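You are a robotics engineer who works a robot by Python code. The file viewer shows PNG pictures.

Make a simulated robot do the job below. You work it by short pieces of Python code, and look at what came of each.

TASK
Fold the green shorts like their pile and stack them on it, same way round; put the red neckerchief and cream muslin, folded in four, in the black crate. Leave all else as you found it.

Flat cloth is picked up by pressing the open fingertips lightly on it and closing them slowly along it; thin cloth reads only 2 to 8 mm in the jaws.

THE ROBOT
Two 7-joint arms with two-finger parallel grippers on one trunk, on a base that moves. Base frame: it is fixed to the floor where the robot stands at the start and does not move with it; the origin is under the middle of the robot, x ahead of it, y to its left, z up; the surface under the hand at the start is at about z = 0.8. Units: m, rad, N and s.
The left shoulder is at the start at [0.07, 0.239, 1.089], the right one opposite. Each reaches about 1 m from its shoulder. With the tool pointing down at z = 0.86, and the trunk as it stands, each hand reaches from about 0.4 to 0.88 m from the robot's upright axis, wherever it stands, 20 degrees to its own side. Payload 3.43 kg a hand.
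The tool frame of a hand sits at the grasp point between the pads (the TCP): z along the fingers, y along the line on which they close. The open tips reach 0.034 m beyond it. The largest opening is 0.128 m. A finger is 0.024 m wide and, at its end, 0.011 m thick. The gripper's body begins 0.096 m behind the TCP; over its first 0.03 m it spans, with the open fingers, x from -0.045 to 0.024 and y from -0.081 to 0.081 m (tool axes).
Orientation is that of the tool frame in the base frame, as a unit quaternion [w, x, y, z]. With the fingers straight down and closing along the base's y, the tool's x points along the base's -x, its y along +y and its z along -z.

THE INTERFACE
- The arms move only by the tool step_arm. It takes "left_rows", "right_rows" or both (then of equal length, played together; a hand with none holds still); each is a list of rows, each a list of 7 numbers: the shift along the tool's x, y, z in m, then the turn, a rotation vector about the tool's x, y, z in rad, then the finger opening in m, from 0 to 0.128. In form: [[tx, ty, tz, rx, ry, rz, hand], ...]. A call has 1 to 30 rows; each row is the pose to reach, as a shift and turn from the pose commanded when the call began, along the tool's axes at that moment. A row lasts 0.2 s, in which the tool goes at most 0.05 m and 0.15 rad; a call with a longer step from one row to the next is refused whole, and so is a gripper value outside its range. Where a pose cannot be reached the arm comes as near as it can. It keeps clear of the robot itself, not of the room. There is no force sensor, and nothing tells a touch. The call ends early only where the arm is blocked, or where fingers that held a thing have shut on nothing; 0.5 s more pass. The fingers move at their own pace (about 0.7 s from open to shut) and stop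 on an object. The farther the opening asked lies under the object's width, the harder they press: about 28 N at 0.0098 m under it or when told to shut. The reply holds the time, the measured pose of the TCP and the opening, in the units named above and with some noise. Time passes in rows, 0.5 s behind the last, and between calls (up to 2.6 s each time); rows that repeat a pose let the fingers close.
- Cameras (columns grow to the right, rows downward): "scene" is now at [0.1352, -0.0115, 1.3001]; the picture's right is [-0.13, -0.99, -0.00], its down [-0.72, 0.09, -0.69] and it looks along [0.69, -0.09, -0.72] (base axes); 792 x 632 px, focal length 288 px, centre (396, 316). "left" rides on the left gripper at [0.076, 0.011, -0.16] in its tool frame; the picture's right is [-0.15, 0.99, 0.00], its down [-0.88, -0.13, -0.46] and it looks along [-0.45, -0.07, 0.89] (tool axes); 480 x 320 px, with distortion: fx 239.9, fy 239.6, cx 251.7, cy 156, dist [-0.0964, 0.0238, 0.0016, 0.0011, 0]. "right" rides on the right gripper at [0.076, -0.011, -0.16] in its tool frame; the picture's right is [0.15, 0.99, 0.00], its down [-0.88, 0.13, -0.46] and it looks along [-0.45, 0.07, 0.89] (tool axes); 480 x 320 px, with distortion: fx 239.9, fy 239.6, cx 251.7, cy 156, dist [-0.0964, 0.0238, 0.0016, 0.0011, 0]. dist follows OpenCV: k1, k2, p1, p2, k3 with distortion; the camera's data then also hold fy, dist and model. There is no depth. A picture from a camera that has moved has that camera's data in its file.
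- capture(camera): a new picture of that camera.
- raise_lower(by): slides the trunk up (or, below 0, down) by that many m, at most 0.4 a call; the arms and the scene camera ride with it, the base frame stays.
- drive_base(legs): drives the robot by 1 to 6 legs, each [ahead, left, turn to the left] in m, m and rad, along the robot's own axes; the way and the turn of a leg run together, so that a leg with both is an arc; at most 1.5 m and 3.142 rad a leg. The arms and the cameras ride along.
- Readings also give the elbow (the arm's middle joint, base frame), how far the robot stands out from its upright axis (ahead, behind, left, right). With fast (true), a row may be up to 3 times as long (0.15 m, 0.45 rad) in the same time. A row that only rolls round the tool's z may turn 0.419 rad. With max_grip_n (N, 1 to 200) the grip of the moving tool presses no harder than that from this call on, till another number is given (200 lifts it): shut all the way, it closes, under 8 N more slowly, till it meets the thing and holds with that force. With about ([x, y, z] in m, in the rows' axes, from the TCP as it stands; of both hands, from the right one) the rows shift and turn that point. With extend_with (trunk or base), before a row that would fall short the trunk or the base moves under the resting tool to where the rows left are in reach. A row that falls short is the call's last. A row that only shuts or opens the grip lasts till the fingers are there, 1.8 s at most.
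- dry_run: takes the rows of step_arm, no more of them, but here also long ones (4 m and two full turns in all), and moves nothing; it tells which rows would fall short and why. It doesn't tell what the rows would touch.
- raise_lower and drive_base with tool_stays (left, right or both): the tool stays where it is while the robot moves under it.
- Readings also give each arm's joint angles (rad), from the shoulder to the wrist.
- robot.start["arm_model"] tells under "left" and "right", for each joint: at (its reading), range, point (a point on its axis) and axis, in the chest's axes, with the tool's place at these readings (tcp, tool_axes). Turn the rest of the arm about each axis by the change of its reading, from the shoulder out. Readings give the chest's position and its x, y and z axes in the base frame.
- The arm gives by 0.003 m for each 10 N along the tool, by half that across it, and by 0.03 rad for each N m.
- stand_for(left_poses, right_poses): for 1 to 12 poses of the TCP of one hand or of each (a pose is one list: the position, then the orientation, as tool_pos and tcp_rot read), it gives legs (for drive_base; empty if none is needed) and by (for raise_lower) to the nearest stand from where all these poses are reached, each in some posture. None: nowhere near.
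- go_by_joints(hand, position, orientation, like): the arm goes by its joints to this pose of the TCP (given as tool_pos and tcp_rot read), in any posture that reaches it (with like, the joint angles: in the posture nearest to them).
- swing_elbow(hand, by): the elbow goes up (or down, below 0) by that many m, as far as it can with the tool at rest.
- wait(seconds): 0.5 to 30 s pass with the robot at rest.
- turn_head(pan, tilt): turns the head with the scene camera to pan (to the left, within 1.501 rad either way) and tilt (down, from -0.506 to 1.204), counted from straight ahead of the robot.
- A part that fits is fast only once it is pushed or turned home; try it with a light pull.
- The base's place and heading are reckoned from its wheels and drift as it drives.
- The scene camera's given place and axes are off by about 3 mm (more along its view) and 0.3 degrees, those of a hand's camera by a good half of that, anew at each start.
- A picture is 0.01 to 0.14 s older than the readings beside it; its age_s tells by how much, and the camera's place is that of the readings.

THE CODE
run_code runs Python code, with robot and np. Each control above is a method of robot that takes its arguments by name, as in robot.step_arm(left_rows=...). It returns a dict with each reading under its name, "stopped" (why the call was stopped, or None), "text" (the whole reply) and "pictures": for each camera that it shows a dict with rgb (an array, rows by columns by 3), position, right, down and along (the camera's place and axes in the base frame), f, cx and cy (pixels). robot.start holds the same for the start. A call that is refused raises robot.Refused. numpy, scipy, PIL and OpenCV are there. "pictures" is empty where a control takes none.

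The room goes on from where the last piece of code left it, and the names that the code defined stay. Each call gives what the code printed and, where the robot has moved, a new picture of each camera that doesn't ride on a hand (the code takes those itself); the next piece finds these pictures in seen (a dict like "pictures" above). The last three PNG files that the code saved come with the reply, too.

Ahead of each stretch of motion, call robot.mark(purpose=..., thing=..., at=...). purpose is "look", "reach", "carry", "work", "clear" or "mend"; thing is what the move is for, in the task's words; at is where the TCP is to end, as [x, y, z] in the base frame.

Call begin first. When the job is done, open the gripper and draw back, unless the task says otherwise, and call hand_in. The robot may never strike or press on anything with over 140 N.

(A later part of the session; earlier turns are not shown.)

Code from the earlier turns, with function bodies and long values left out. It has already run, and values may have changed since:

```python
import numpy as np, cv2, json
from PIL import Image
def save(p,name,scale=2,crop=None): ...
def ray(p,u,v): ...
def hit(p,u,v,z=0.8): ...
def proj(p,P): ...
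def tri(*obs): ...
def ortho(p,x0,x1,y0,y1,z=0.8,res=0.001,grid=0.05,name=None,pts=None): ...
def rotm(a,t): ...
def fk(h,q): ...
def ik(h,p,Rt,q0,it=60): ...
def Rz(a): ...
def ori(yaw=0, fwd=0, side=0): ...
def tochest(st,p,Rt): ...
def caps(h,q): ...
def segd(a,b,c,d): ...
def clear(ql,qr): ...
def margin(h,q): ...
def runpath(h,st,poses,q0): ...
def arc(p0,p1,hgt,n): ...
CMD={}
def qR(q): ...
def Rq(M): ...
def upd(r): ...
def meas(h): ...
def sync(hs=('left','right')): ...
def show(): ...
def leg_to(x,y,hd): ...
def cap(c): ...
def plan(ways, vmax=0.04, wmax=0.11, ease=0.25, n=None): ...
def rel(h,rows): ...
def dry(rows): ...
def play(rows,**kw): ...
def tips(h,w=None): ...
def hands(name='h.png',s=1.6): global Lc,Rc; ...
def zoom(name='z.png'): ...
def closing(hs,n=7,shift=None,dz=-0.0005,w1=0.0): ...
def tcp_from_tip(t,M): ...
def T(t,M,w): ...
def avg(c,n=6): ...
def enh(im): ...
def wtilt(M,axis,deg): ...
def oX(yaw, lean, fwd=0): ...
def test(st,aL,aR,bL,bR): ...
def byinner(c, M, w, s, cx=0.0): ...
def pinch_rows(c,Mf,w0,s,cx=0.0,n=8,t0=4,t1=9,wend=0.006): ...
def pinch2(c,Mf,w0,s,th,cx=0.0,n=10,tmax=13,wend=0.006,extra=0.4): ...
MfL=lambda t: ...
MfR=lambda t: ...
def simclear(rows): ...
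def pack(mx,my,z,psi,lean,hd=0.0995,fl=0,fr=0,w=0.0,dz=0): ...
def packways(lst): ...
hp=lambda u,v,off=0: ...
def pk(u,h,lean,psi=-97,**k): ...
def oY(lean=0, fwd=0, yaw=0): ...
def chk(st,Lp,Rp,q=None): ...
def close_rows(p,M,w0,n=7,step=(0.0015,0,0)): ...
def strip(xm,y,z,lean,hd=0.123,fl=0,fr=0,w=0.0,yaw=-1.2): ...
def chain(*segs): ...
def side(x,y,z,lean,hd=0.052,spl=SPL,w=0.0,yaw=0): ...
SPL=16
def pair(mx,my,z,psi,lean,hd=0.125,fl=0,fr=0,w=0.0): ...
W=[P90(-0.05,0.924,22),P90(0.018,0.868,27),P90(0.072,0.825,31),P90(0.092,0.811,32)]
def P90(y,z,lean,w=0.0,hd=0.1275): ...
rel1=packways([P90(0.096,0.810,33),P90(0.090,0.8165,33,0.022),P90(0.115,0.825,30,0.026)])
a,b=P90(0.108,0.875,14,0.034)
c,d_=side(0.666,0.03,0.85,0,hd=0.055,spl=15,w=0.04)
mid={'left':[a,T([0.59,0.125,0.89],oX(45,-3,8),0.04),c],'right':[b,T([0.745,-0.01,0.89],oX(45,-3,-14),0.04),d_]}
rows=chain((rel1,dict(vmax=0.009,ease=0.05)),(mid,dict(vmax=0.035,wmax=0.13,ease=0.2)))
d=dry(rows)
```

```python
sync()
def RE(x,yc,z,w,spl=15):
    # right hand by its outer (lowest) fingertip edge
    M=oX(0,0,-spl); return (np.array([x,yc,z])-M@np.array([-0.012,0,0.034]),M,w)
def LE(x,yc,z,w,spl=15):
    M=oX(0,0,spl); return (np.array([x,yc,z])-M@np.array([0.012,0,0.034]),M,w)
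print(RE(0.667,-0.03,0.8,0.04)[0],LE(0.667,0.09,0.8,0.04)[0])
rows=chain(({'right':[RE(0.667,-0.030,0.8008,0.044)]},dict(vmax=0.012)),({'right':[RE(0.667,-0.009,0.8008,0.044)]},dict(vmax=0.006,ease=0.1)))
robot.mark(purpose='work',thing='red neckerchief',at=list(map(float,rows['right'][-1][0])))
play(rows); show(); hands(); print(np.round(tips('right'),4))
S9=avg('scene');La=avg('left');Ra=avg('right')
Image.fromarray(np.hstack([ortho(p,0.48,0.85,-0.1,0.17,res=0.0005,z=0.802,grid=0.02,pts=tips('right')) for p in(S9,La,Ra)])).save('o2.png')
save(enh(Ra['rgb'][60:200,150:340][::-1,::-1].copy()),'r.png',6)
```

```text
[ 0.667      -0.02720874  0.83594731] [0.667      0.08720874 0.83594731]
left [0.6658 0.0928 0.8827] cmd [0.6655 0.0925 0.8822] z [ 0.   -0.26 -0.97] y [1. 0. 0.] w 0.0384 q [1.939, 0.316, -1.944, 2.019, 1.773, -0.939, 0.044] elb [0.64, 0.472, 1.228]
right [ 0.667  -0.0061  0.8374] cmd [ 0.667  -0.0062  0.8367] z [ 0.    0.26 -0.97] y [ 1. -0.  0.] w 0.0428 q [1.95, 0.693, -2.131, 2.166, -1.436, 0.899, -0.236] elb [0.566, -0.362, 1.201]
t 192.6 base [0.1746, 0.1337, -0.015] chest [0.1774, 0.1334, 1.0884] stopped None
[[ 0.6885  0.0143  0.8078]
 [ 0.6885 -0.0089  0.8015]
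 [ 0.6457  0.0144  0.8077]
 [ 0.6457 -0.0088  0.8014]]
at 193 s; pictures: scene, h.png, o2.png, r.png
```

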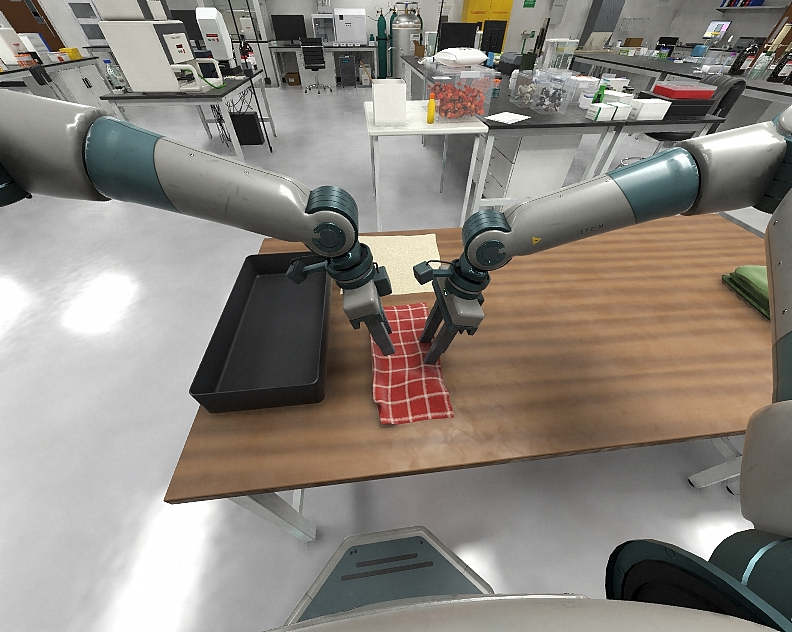

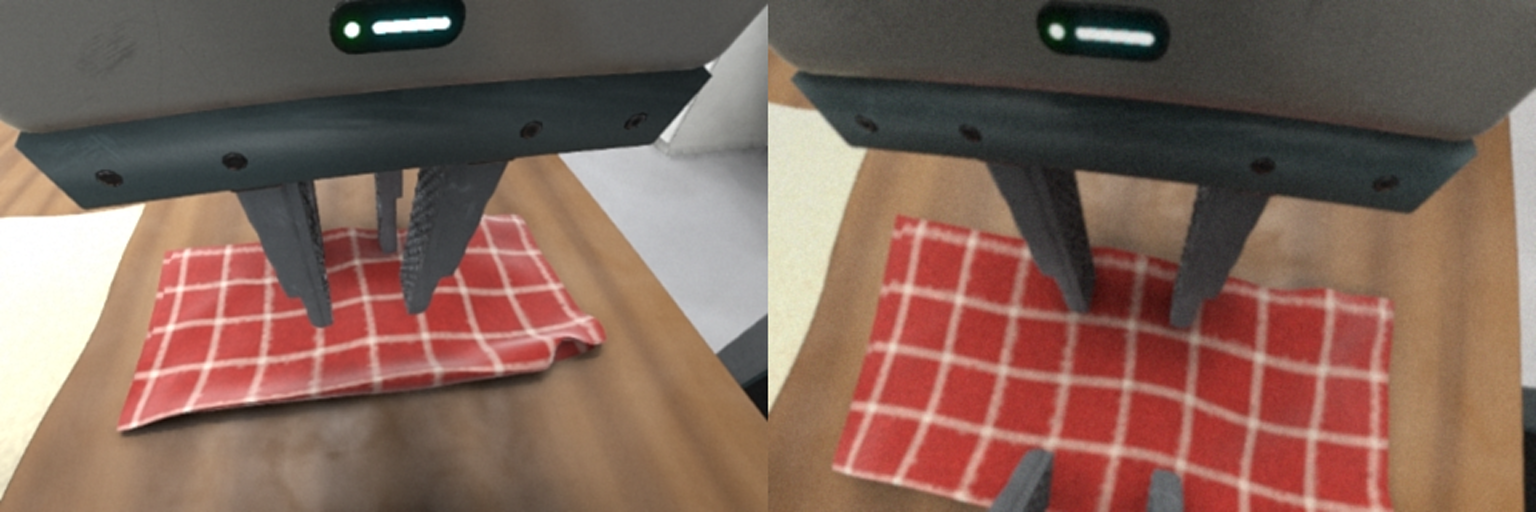

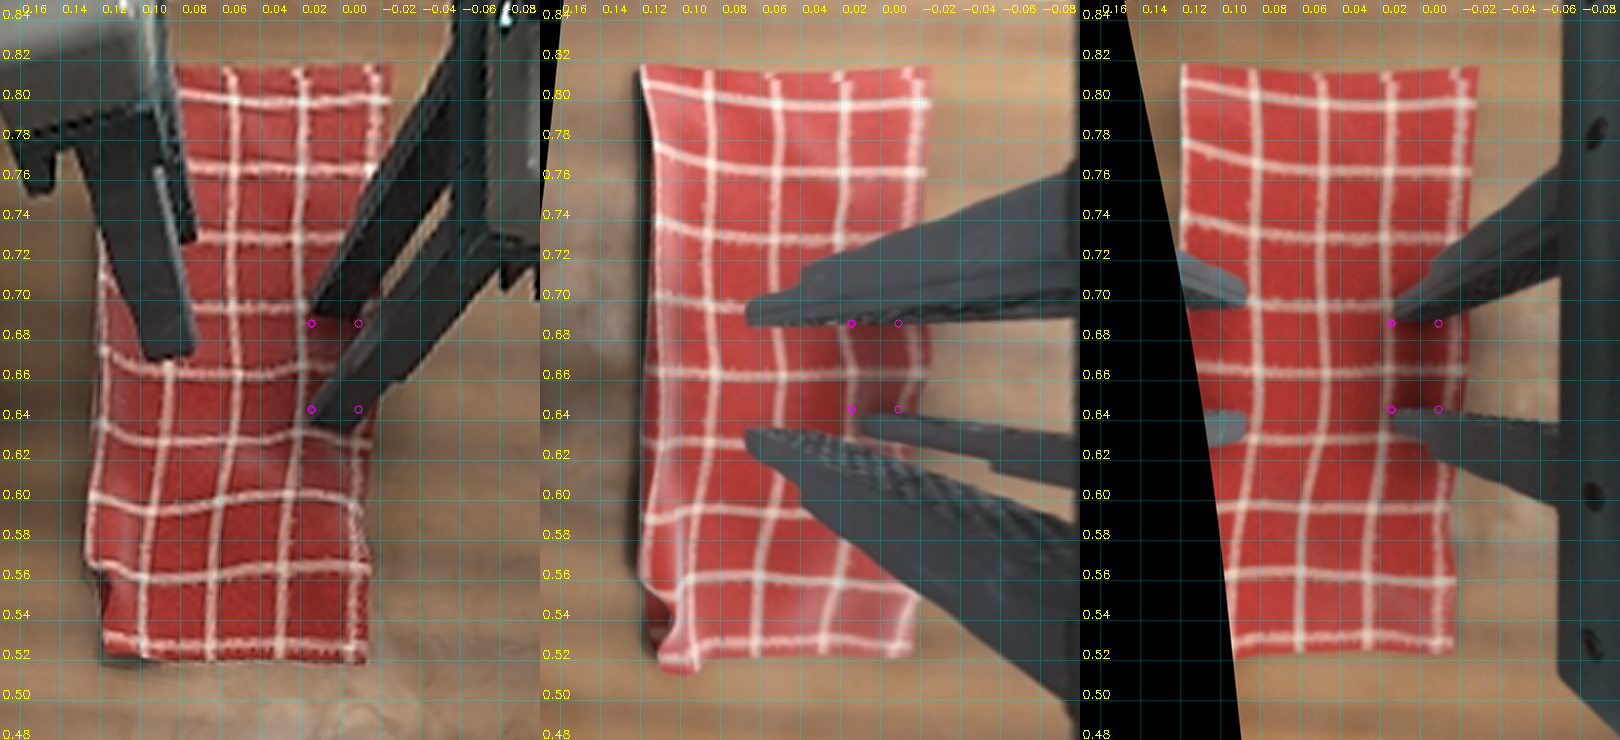

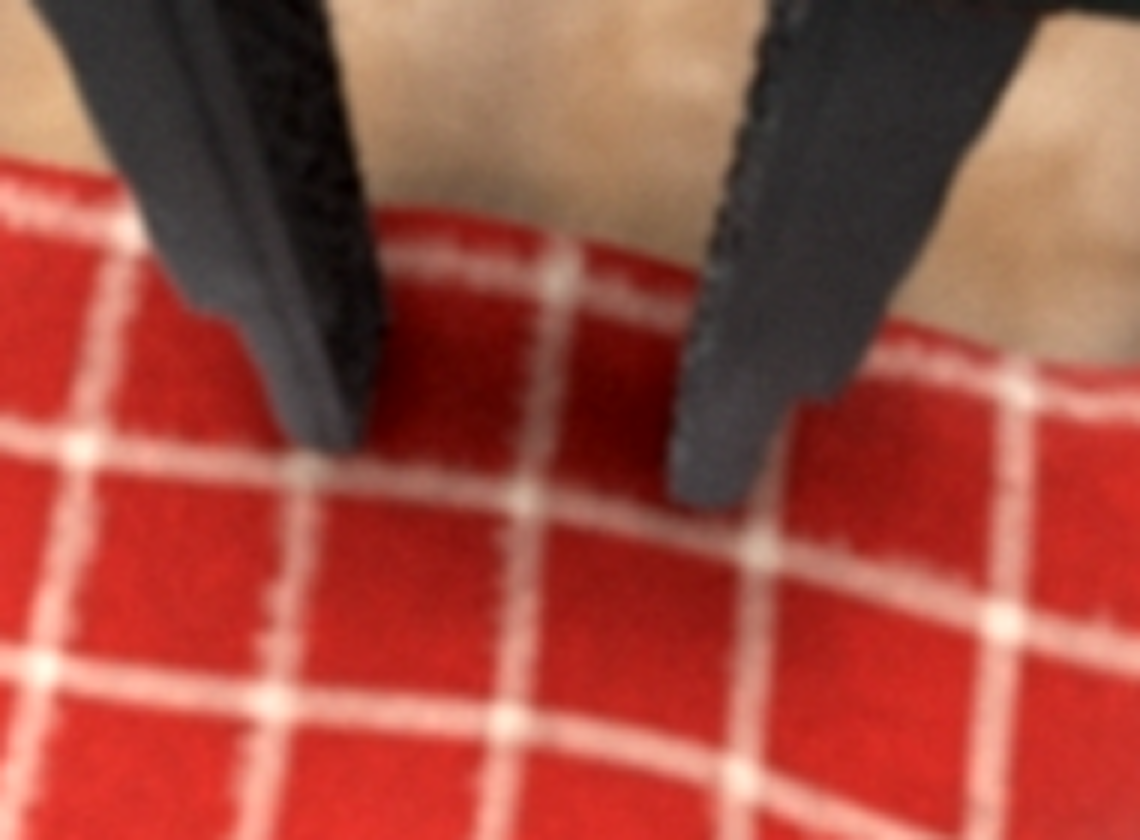

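```python
show()
hands()
S=cap('scene'); save(S,'s.png',2)
```

```text
left [0.6658 0.0928 0.8827] cmd [0.6655 0.0925 0.8822] z [ 0.   -0.26 -0.97] y [1. 0. 0.] w 0.0384 q [1.939, 0.316, -1.944, 2.019, 1.773, -0.939, 0.044] elb [0.64, 0.472, 1.228]
right [ 0.667  -0.0061  0.8374] cmd [ 0.667  -0.0062  0.8367] z [ 0.    0.26 -0.97] y [ 1. -0.  0.] w 0.0428 q [1.95, 0.693, -2.131, 2.166, -1.436, 0.899, -0.236] elb [0.566, -0.362, 1.201]
t 192.6 base [0.1746, 0.1337, -0.015] chest [0.1774, 0.1334, 1.0884] stopped None
at 193 s; pictures: h.png, s.png
```

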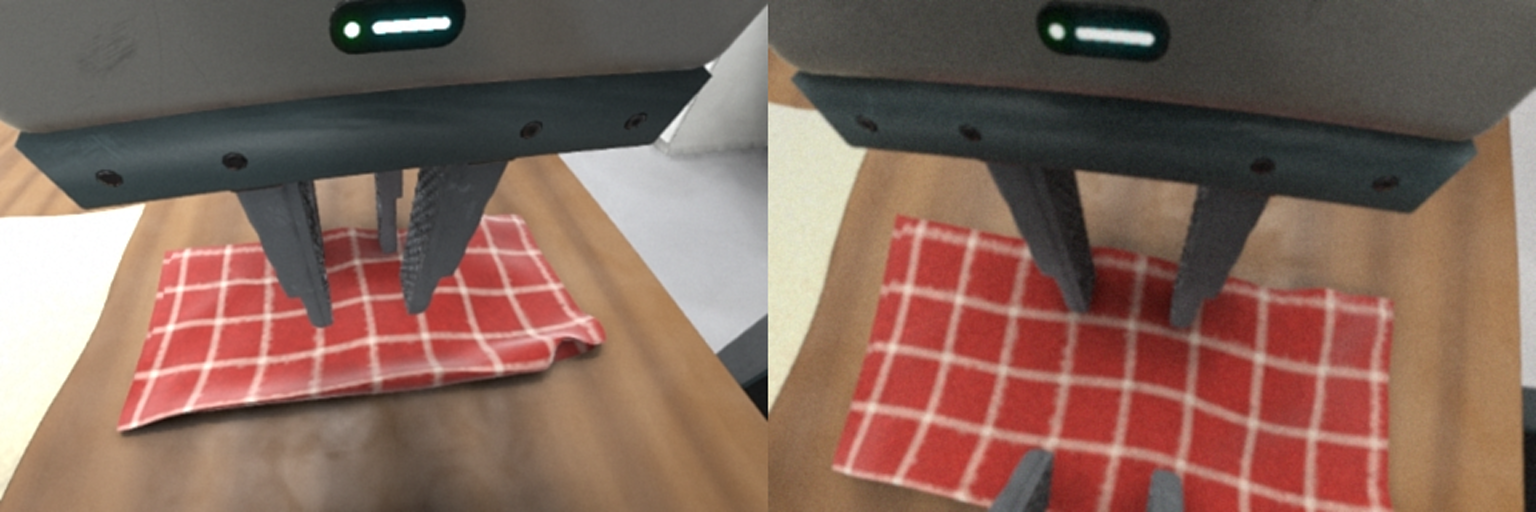

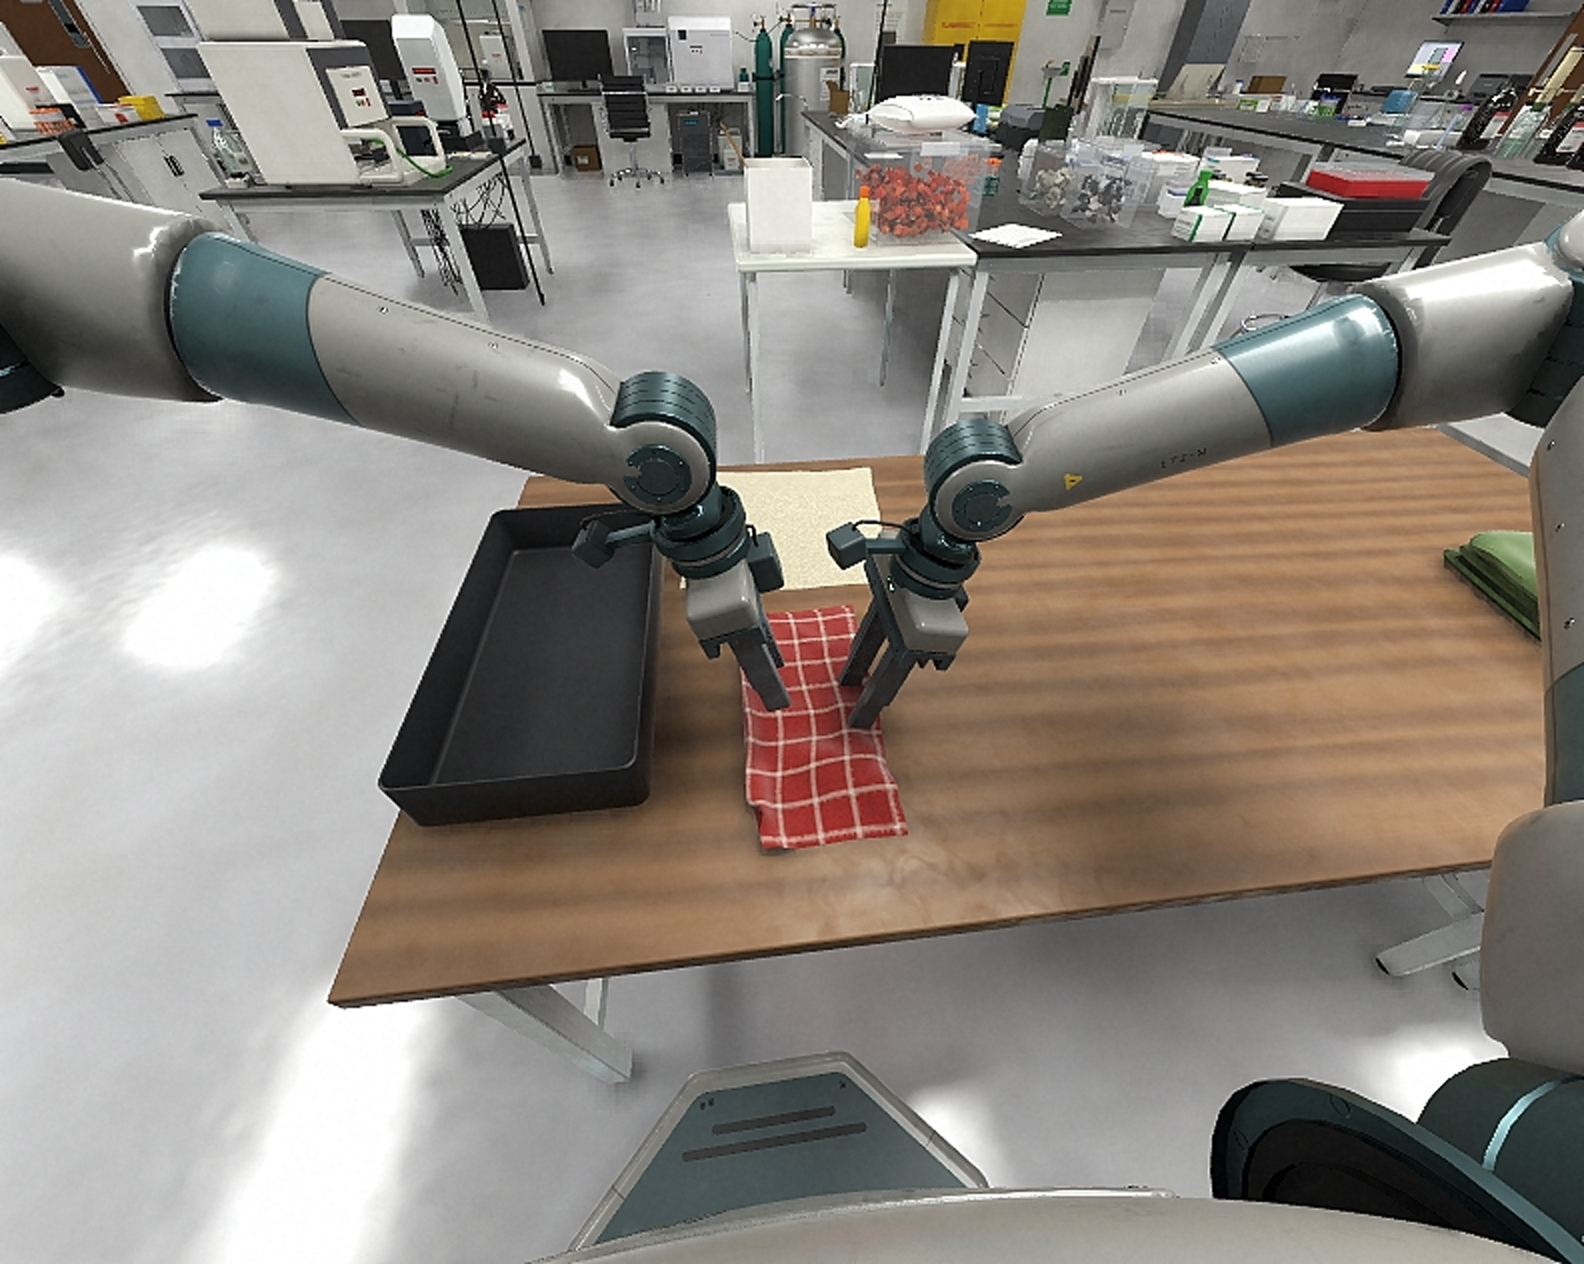

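```python
a=ortho(Lc,0.48,0.86,-0.08,0.18,z=0.803,res=0.0005,grid=0.02)
b=ortho(Rc,0.48,0.86,-0.08,0.18,z=0.803,res=0.0005,grid=0.02)
c=ortho(S,0.48,0.86,-0.08,0.18,z=0.803,res=0.0005,grid=0.02)
Image.fromarray(np.hstack([a,b,c])).save('o.png')
print(SPL)
print(robot.start['arm_model']['right'])
```

```text
16
{'at': [1.72857, 1.00636, -1.43466, 2.28638, -1.33081, 1.71671, -1.83836], 'range': [[-1.15192, 2.96706], [-0.40143, 2.56563], [-2.56563, 2.56563], [0.03491, 2.51327], [-2.86234, 2.86234], [-2.00713, 2.00713], [-3.00197, 3.00197]], 'point': [[0.0655, -0.1624, 0.0008], [0.0655, -0.2385, 0.0008], [0.1334, -0.3471, 0.012], [0.318, -0.5831, 0.0468], [0.3763, -0.4898, 0.0704], [0.4359, -0.2713, 0.1037], [0.4362, -0.2714, 0.0487]], 'axis': [[0.0, -1.0, 0.0008], [0.1612, -0.0008, -0.9869], [0.528, -0.8448, 0.0869], [-0.2728, -0.0718, 0.9594], [0.2605, 0.9544, 0.1455], [-0.9644, 0.2643, -0.0067], [0.0065, -0.0017, -1.0]], 'slides': [False, False, False, False, False, False, False], 'tcp': [0.4374, -0.2717, -0.1323], 'tool_axes': [[-1.0, -0.0001, -0.0065], [-0.0001, 1.0, -0.0017], [0.0065, -0.0017, -1.0]]}
at 193 s; pictures: o.png
```

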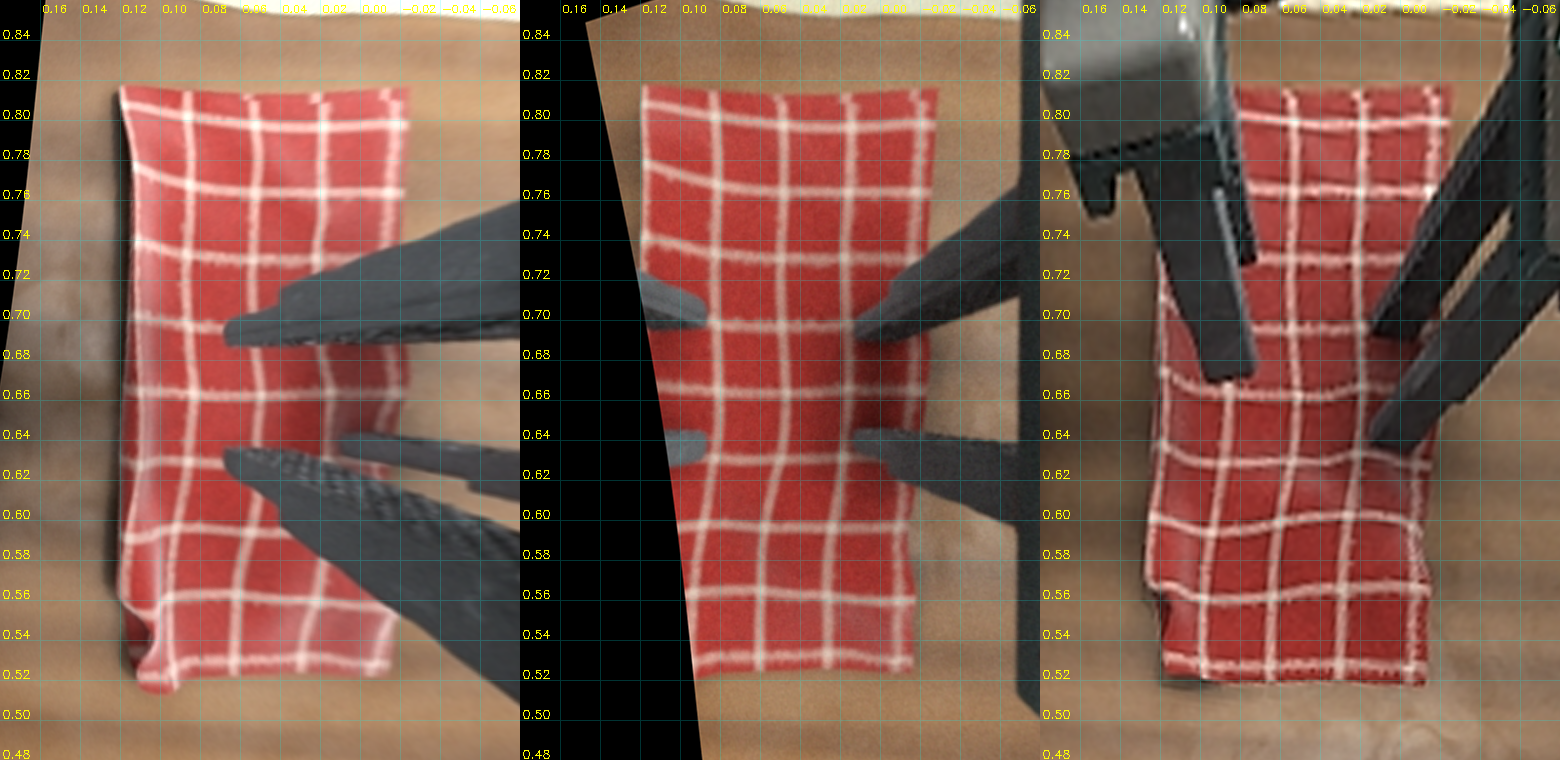

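```python
xm=0.668; w0=0.068
for sr,sl in [(4,26),(6,24),(8,22),(6,20),(4,20),(15,15)]:
    rows=plan({'left':[LE(xm,0.107,0.801,w0,sl)],'right':[RE(xm,-0.019,0.801,w0,sr)]})
    print(sr,sl,simclear(rows)[0],dry(rows)['text'][:100])
```

```text
4 26 [0.04 0.05 0.05] every row is in reach
6 24 [0.04 0.06] every row is in reach
8 22 [0.04 0.06] every row is in reach
6 20 [0.04 0.05] every row is in reach
4 20 [0.03 0.04 0.04] every row is in reach
15 15 [0.05 0.06] every row is in reach
at 193 s; pictures: scene
```

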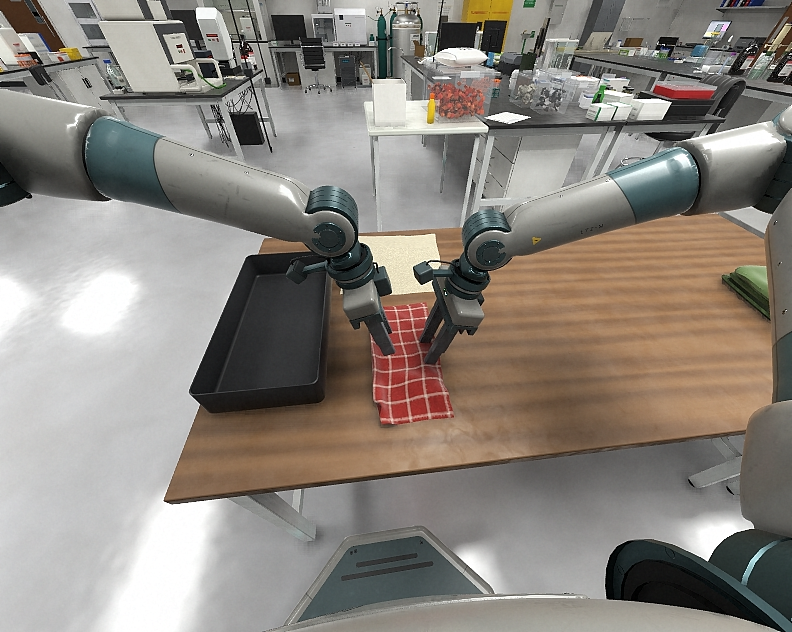

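```python
sr,sl=4,22; zc=0.8008
robot.mark(purpose='reach',thing='red neckerchief',at=list(np.round(RE(xm,-0.019,zc,w0,sr)[0],3)))
rows=chain(({'left':[LE(xm,0.098,0.842,0.045,17),LE(xm,0.107,0.815,w0,sl),LE(xm,0.107,zc,w0,sl)],
             'right':[RE(xm,-0.009,0.812,0.045,14),RE(xm,-0.019,0.812,w0,sr),RE(xm,-0.019,zc,w0,sr)]},dict(vmax=0.014,wmax=0.07)))
print(len(rows['left']),dry(rows)['text'][:80],simclear(rows)[0])
pl=LE(xm,0.107,zc,w0,sl); pr=RE(xm,-0.019,zc,w0,sr)
cl=close_rows(pl[0],pl[1],w0,12,(-0.0012,0,0)); cr=close_rows(pr[0],pr[1],w0,12,(-0.0012,0,0))
rows['left']+= [ (pl[0],pl[1],w0) ]+cl; rows['right']+=[ (pr[0],pr[1],w0) ]+cr
play(rows); show(); hands(); S=cap('scene'); save(S,'s.png',4,(320,250,520,450))
```

```text
6 every row is in reach [0.03 0.04 0.04 0.04 0.04 0.04]
left [0.6537 0.109  0.8382] cmd [0.6536 0.1086 0.8368] z [-0.   -0.37 -0.93] y [ 1.  0. -0.] w 0.0027 q [1.845, 0.41, -1.993, 2.11, 1.595, -0.798, 0.099] elb [0.641, 0.511, 1.186]
right [ 0.6535 -0.0085  0.8361] cmd [ 0.6536 -0.0094  0.8356] z [ 0.    0.07 -1.  ] y [ 1. -0.  0.] w 0.0029 q [2.004, 0.571, -2.173, 2.19, -1.459, 1.009, -0.101] elb [0.586, -0.319, 1.229]
t 196.9 base [0.1746, 0.1337, -0.015] chest [0.1774, 0.1337, 1.0884] stopped None
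at 197 s; pictures: scene, h.png, s.png
```

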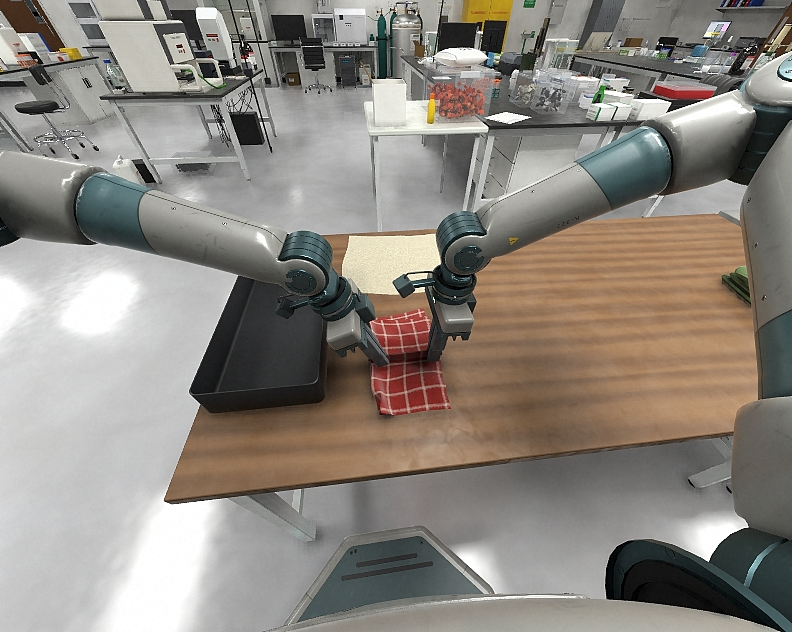

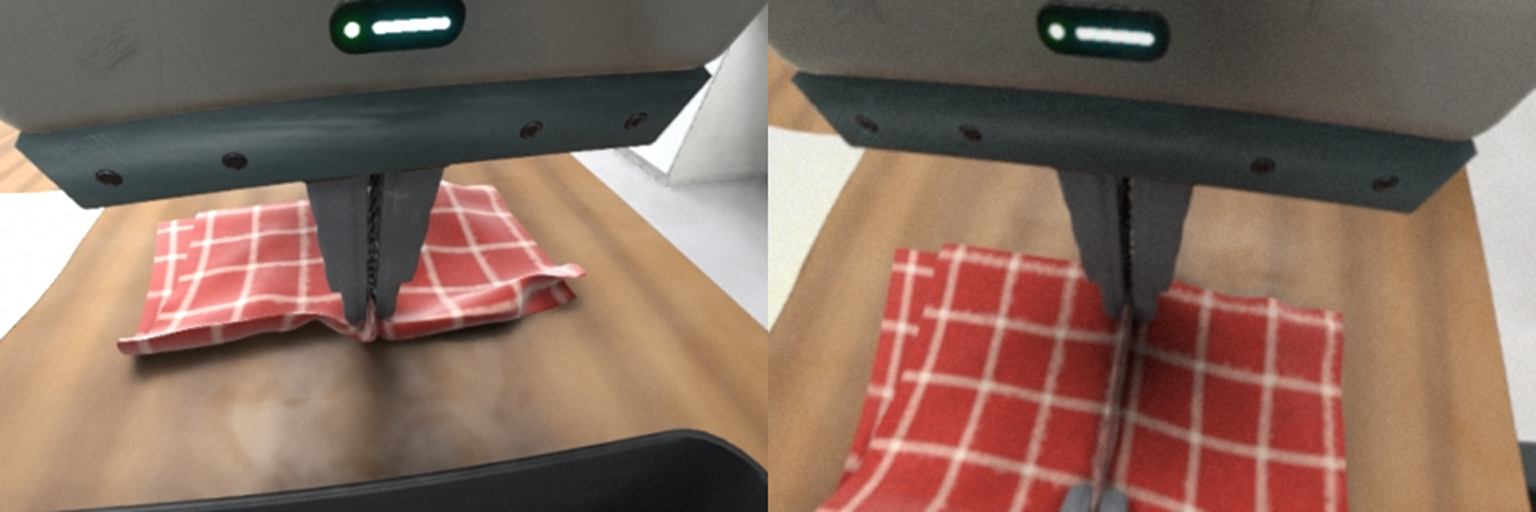

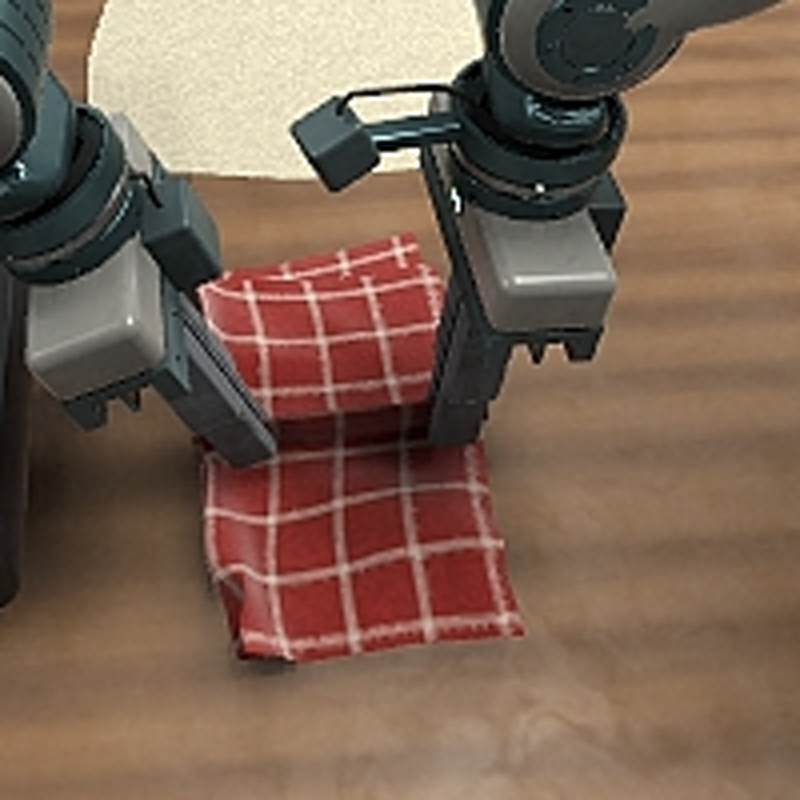

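```python
Lc=avg('left',4);Rc=avg('right',4);S=avg('scene',4)
a=ortho(Lc,0.48,0.86,-0.08,0.18,z=0.802,res=0.0005,grid=0.02)
b=ortho(Rc,0.48,0.86,-0.08,0.18,z=0.802,res=0.0005,grid=0.02)
c=ortho(S,0.48,0.86,-0.08,0.18,z=0.802,res=0.0005,grid=0.02)
Image.fromarray(np.hstack([a,b,c])).save('o.png')
save(Lc['rgb'][::-1,::-1].copy(),'l.png',6,(130,130,380,240))
save(Rc['rgb'][::-1,::-1].copy(),'r.png',5,(60,130,380,320))
```

```text
at 197 s; pictures: o.png, l.png, r.png
```

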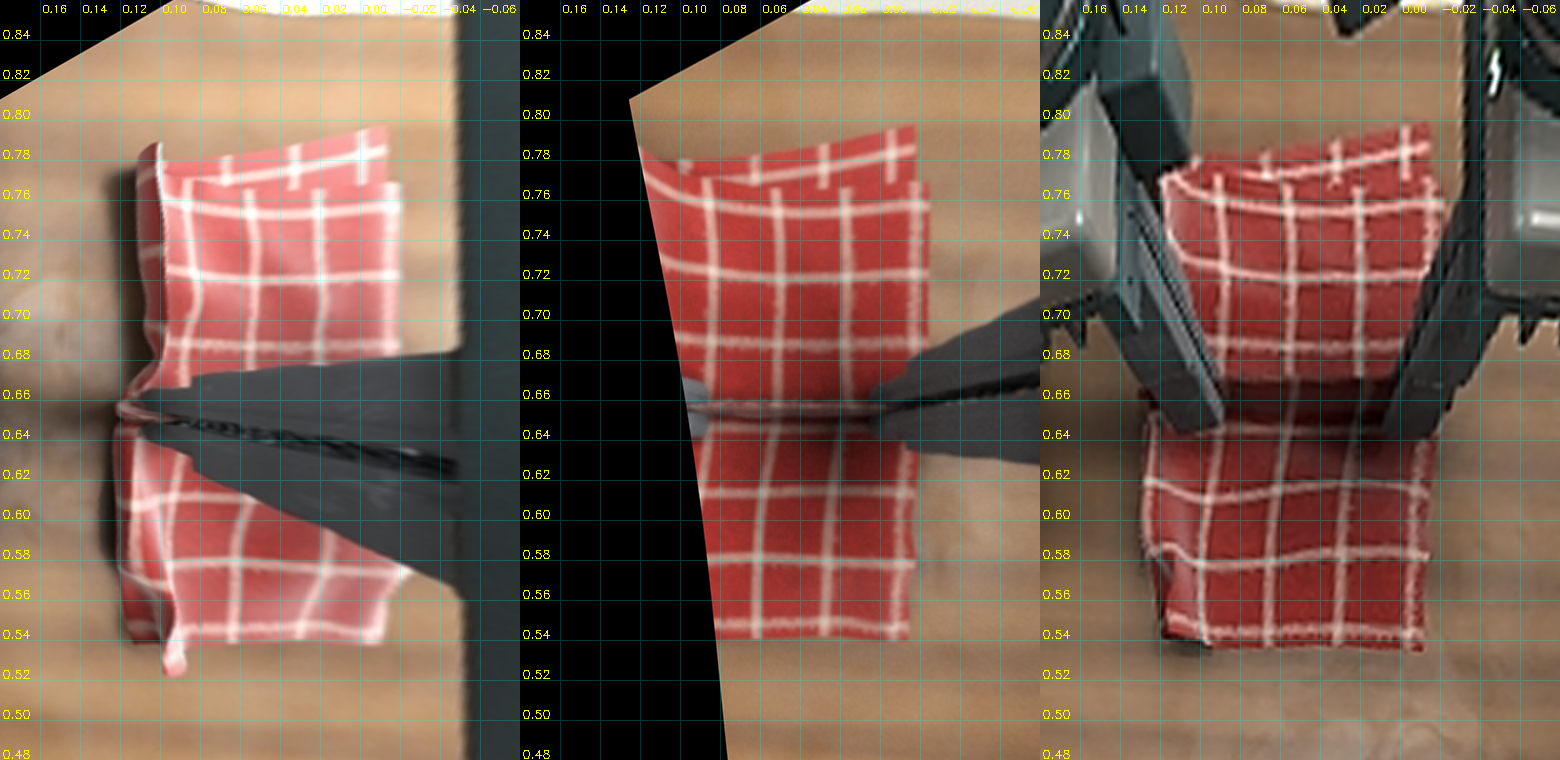

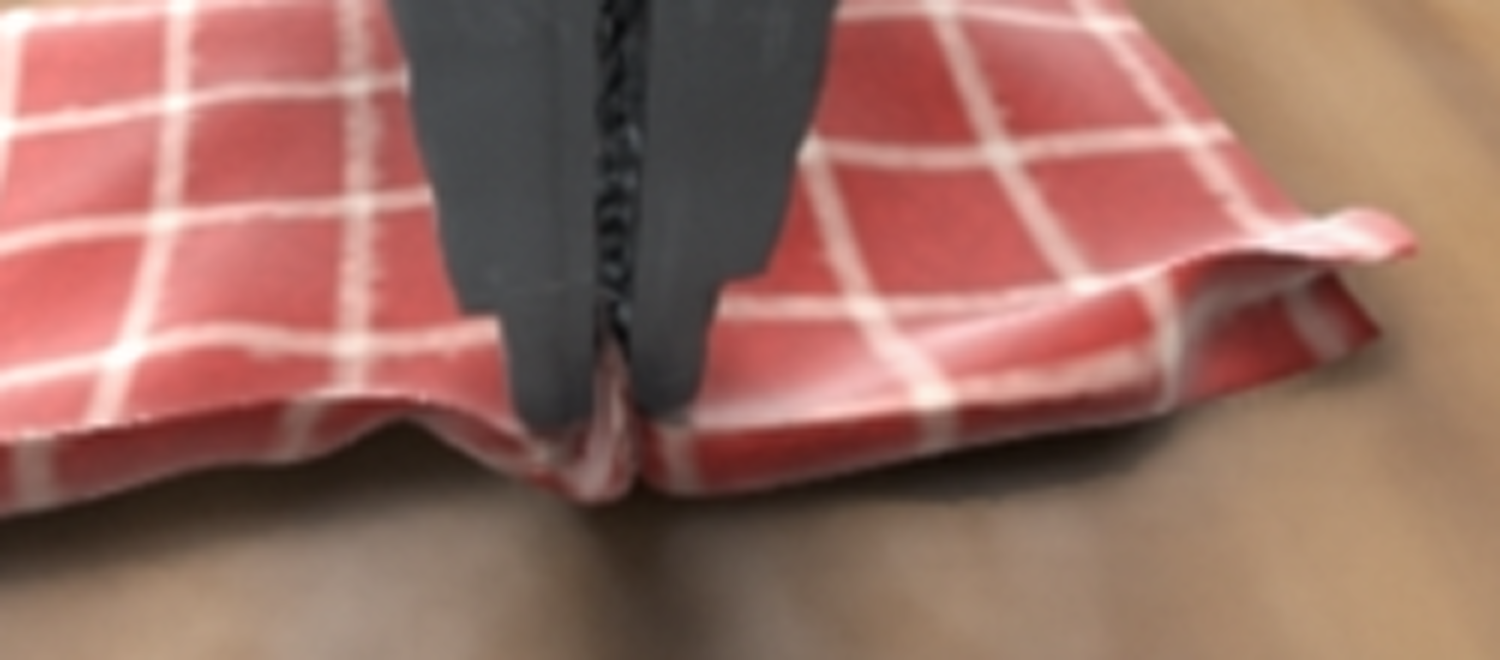

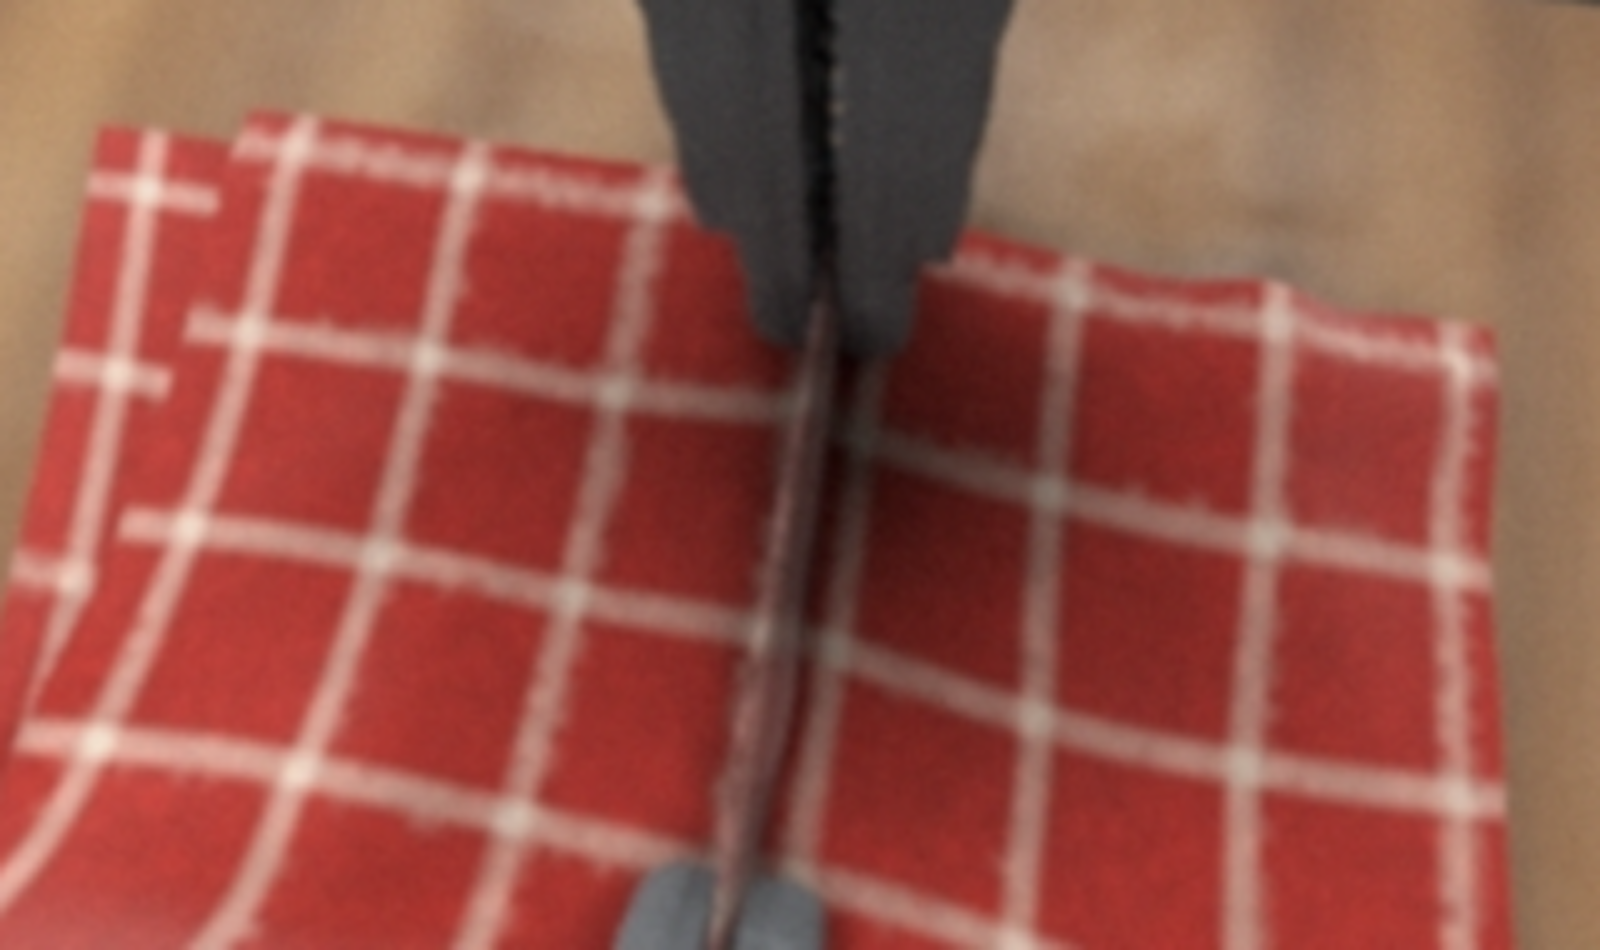

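```python
def tipc(h):
    p,M,w=CMD[h]; return p+M[:,2]*0.034
print(tipc('left'),tipc('right'))
def side2(x,y,z,lean,sl=16,sr=10,hd=0.0505,dz=0.008,w=0.0,yaw=0):
    a=np.radians(yaw); e=np.array([-np.sin(a),np.cos(a),0]); m=np.array([x,y,z])
    return T(m+hd*e+[0,0,dz/2],oX(yaw,lean,sl),w),T(m-hd*e-[0,0,dz/2],oX(yaw,lean,-sr),w)
ways=packways([side2(0.6536,0.0445,0.83,0,21,5,0.051,0.004),side2(0.652,0.05,0.92,0,18,8,0.0505,0.006),side2(0.648,0.075,0.99,0,16,10,0.0505,0.008)])
rows=plan(ways,vmax=0.022)
print(len(rows['left']),dry(rows)['text'][:80],simclear(rows)[0])
robot.mark(purpose='work',thing='red neckerchief',at=list(np.round(ways['right'][-1][0],3)))
play(rows); show(); hands(); S=cap('scene'); save(S,'s.png',4,(290,190,490,420))
```

```text
[0.6536     0.09587379 0.80529528] [ 0.6536     -0.00702923  0.80163708]
12 every row is in reach [0.04 0.04 0.04 0.04 0.04 0.04 0.04 0.04 0.04 0.04 0.04 0.04]
left [0.6485 0.1346 1.027 ] cmd [0.648  0.1349 1.0267] z [-0.01 -0.28 -0.96] y [ 1.    0.   -0.01] w 0.0026 q [2.129, 0.463, -1.778, 2.03, 2.073, -1.133, -0.087] elb [0.588, 0.531, 1.295]
right [0.6474 0.018  1.0183] cmd [0.648  0.0186 1.0195] z [ 0.01  0.17 -0.98] y [ 1.   -0.    0.01] w 0.0027 q [2.244, 0.63, -1.939, 2.112, -1.04, 1.19, -0.264] elb [0.53, -0.337, 1.308]
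t 200.5 base [0.1745, 0.1337, -0.015] chest [0.1773, 0.1337, 1.0892] stopped None
at 201 s; pictures: scene, h.png, s.png
```

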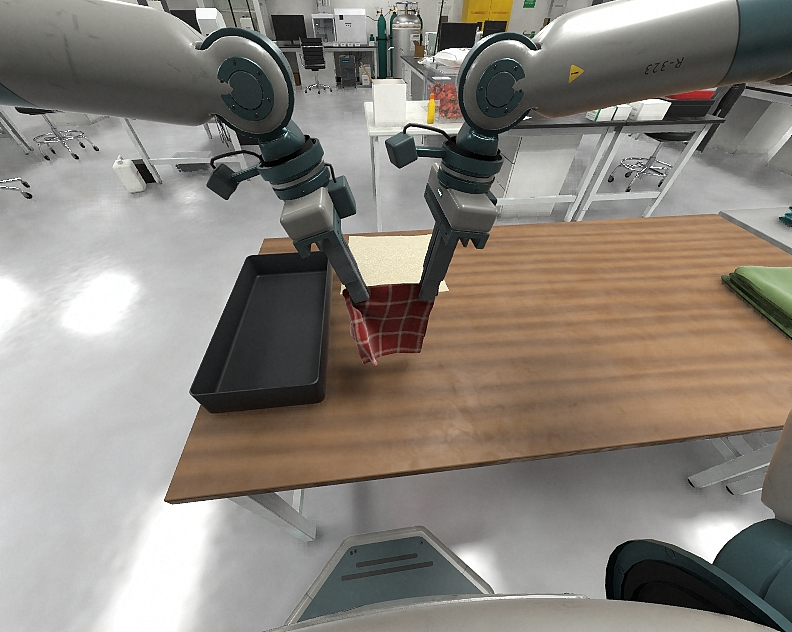

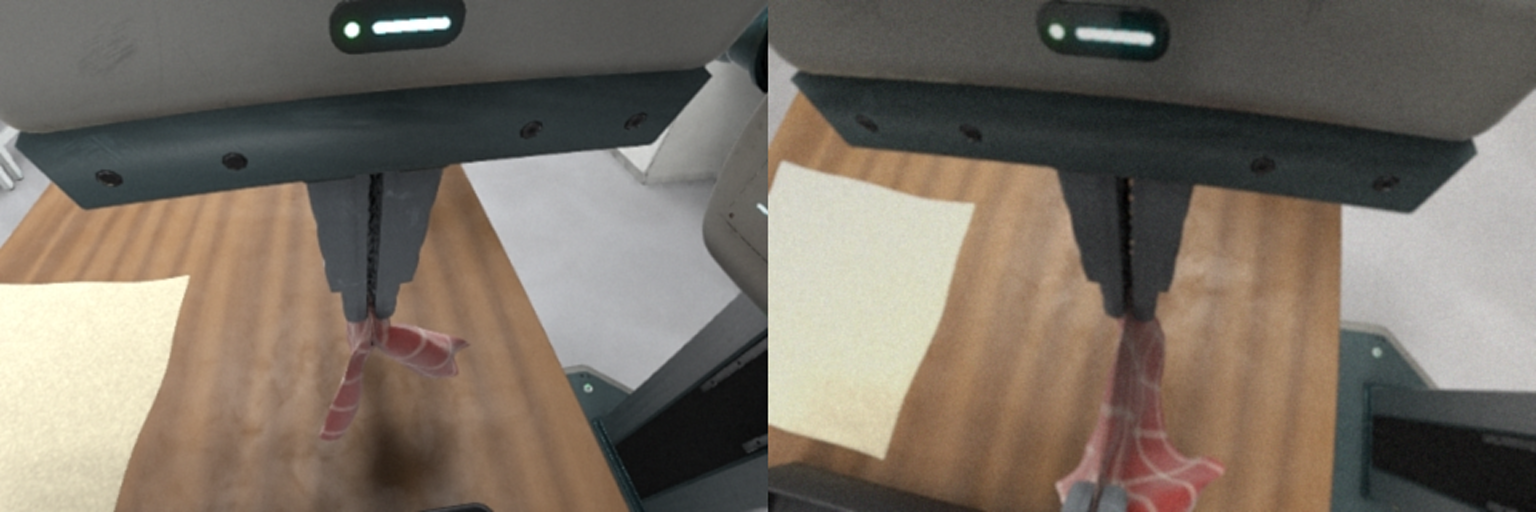

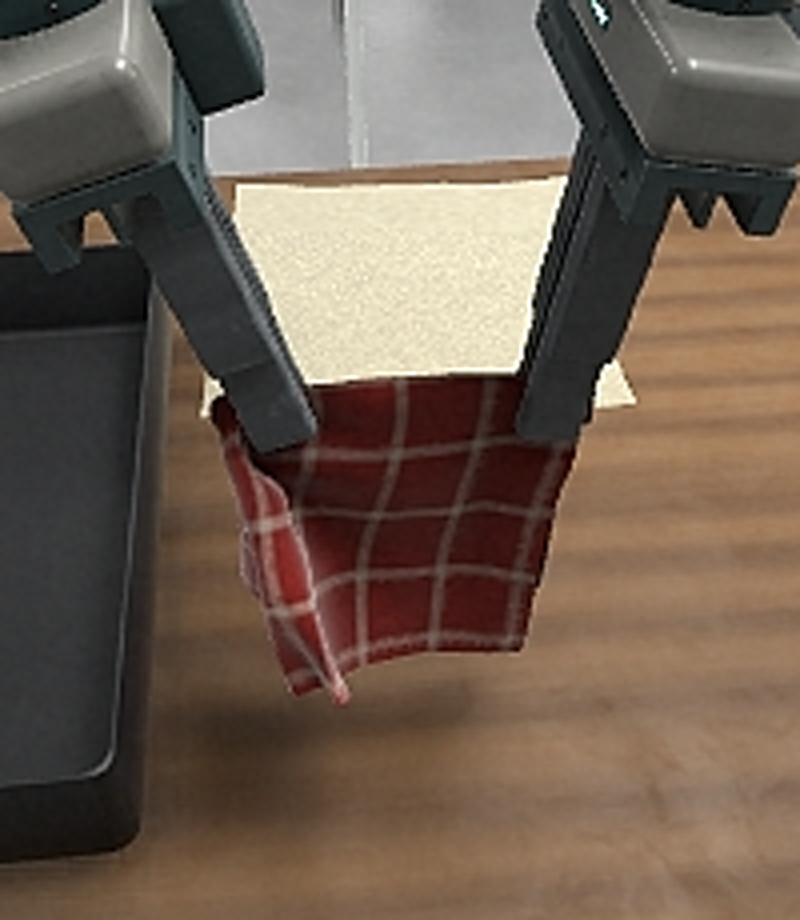

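```python
print(tri((Lc,*hp(469,343,0)),(S,375,365),(Rc,*hp(1226,467,768))))
print(tri((Lc,*hp(457,375,0)),(S,363.75,362.5)))
print(tri((Lc,*hp(325,440,0)),(Rc,*hp(1057,483,768))))
S=avg('scene',3)
a=ortho(S,0.52,1.04,0.16,0.50,z=0.872,res=0.0007,grid=0.02); b=ortho(S,0.52,1.04,0.16,0.50,z=0.805,res=0.0007,grid=0.02)
im=np.hstack([a,b]).astype(float); im=(255*(im/255)**0.6).astype(np.uint8); Image.fromarray(im).save('o.png')
```

```text
(array([0.57332942, 0.11582389, 0.91117229]), [0.0011, 0.0023, 0.0025])
(array([0.58622035, 0.13593005, 0.90411559]), [0.0, 0.0])
(array([0.68946805, 0.15289799, 0.86298461]), [0.0027, 0.0027])
at 201 s; pictures: o.png
```

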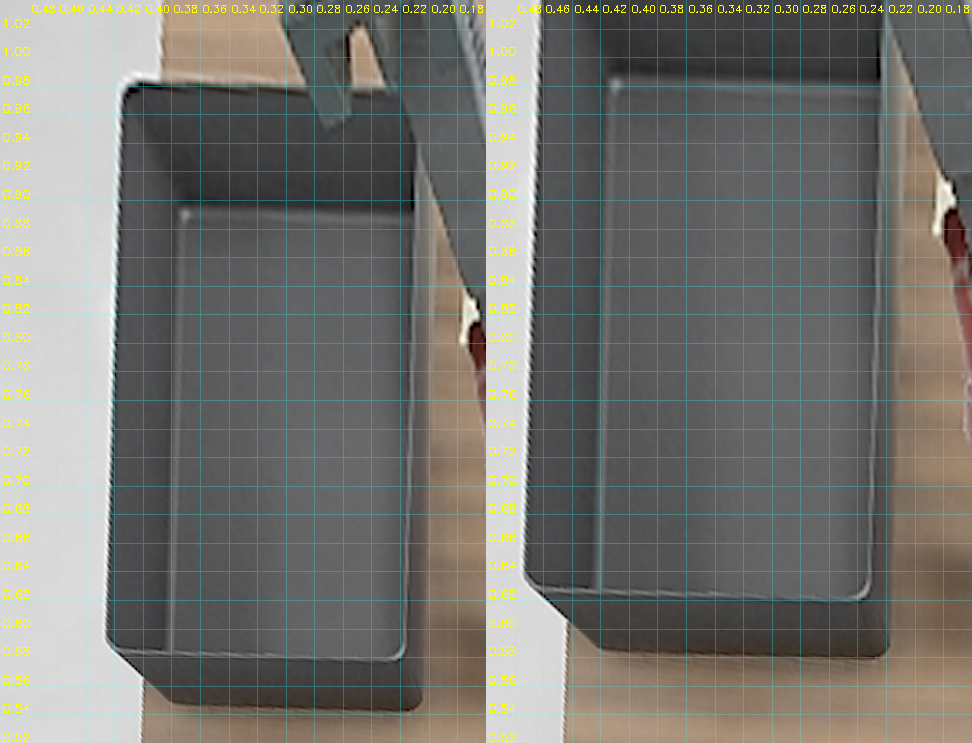

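```python
yc=0.314
wA=packways([side2(0.648,0.115,1.025,-2),side2(0.645,0.21,1.04,-8),side2(0.64,0.295,1.02,-16,yaw=-1),side2(0.637,yc,0.965,-22,yaw=-1.5)])
wB=packways([side2(0.646,yc,0.932,-24,yaw=-1.5),side2(0.68,yc-0.001,0.90,-25,yaw=-1.5),side2(0.73,yc-0.002,0.855,-25,yaw=-1.5,dz=0.007),side2(0.775,yc-0.003,0.819,-25,yaw=-1.5,dz=0.006)])
rows=plan(wA,vmax=0.03); allr=chain((wA,dict(vmax=0.03)),(wB,dict(vmax=0.018)))
t=dry(allr)['text']; print(len(rows['left']),t[:300],simclear(allr)[0])
if t.startswith('every row'):
    robot.mark(purpose='carry',thing='red neckerchief',at=list(np.round(wB['right'][-1][0],3)))
    play(rows); show(); hands(); S=cap('scene'); save(S,'s.png',4,(150,190,390,430))
```

```text
14 every row is in reach [0.04 0.04 0.04 0.04 0.04 0.04 0.04 0.04 0.04 0.04 0.04 0.04 0.04 0.04
 0.04 0.04 0.04 0.04 0.04 0.04 0.04 0.04 0.04 0.04 0.04 0.04 0.04 0.04
 0.04 0.04]
left [0.6509 0.3727 0.9996] cmd [0.6508 0.3735 0.9993] z [-0.37 -0.26 -0.89] y [ 0.93 -0.02 -0.38] w 0.0024 q [2.007, 0.911, -1.831, 1.888, 2.316, -1.576, -0.588] elb [0.513, 0.689, 1.202]
right [0.6484 0.2568 0.9913] cmd [0.6481 0.2573 0.992 ] z [-0.36  0.19 -0.91] y [ 0.93 -0.02 -0.37] w 0.0027 q [2.011, 0.068, -1.836, 1.553, -0.7, 1.272, -0.25] elb [0.633, -0.109, 1.264]
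t 204.9 base [0.1746, 0.1337, -0.015] chest [0.1776, 0.1358, 1.0881] stopped None
at 205 s; pictures: scene, h.png, s.png
```

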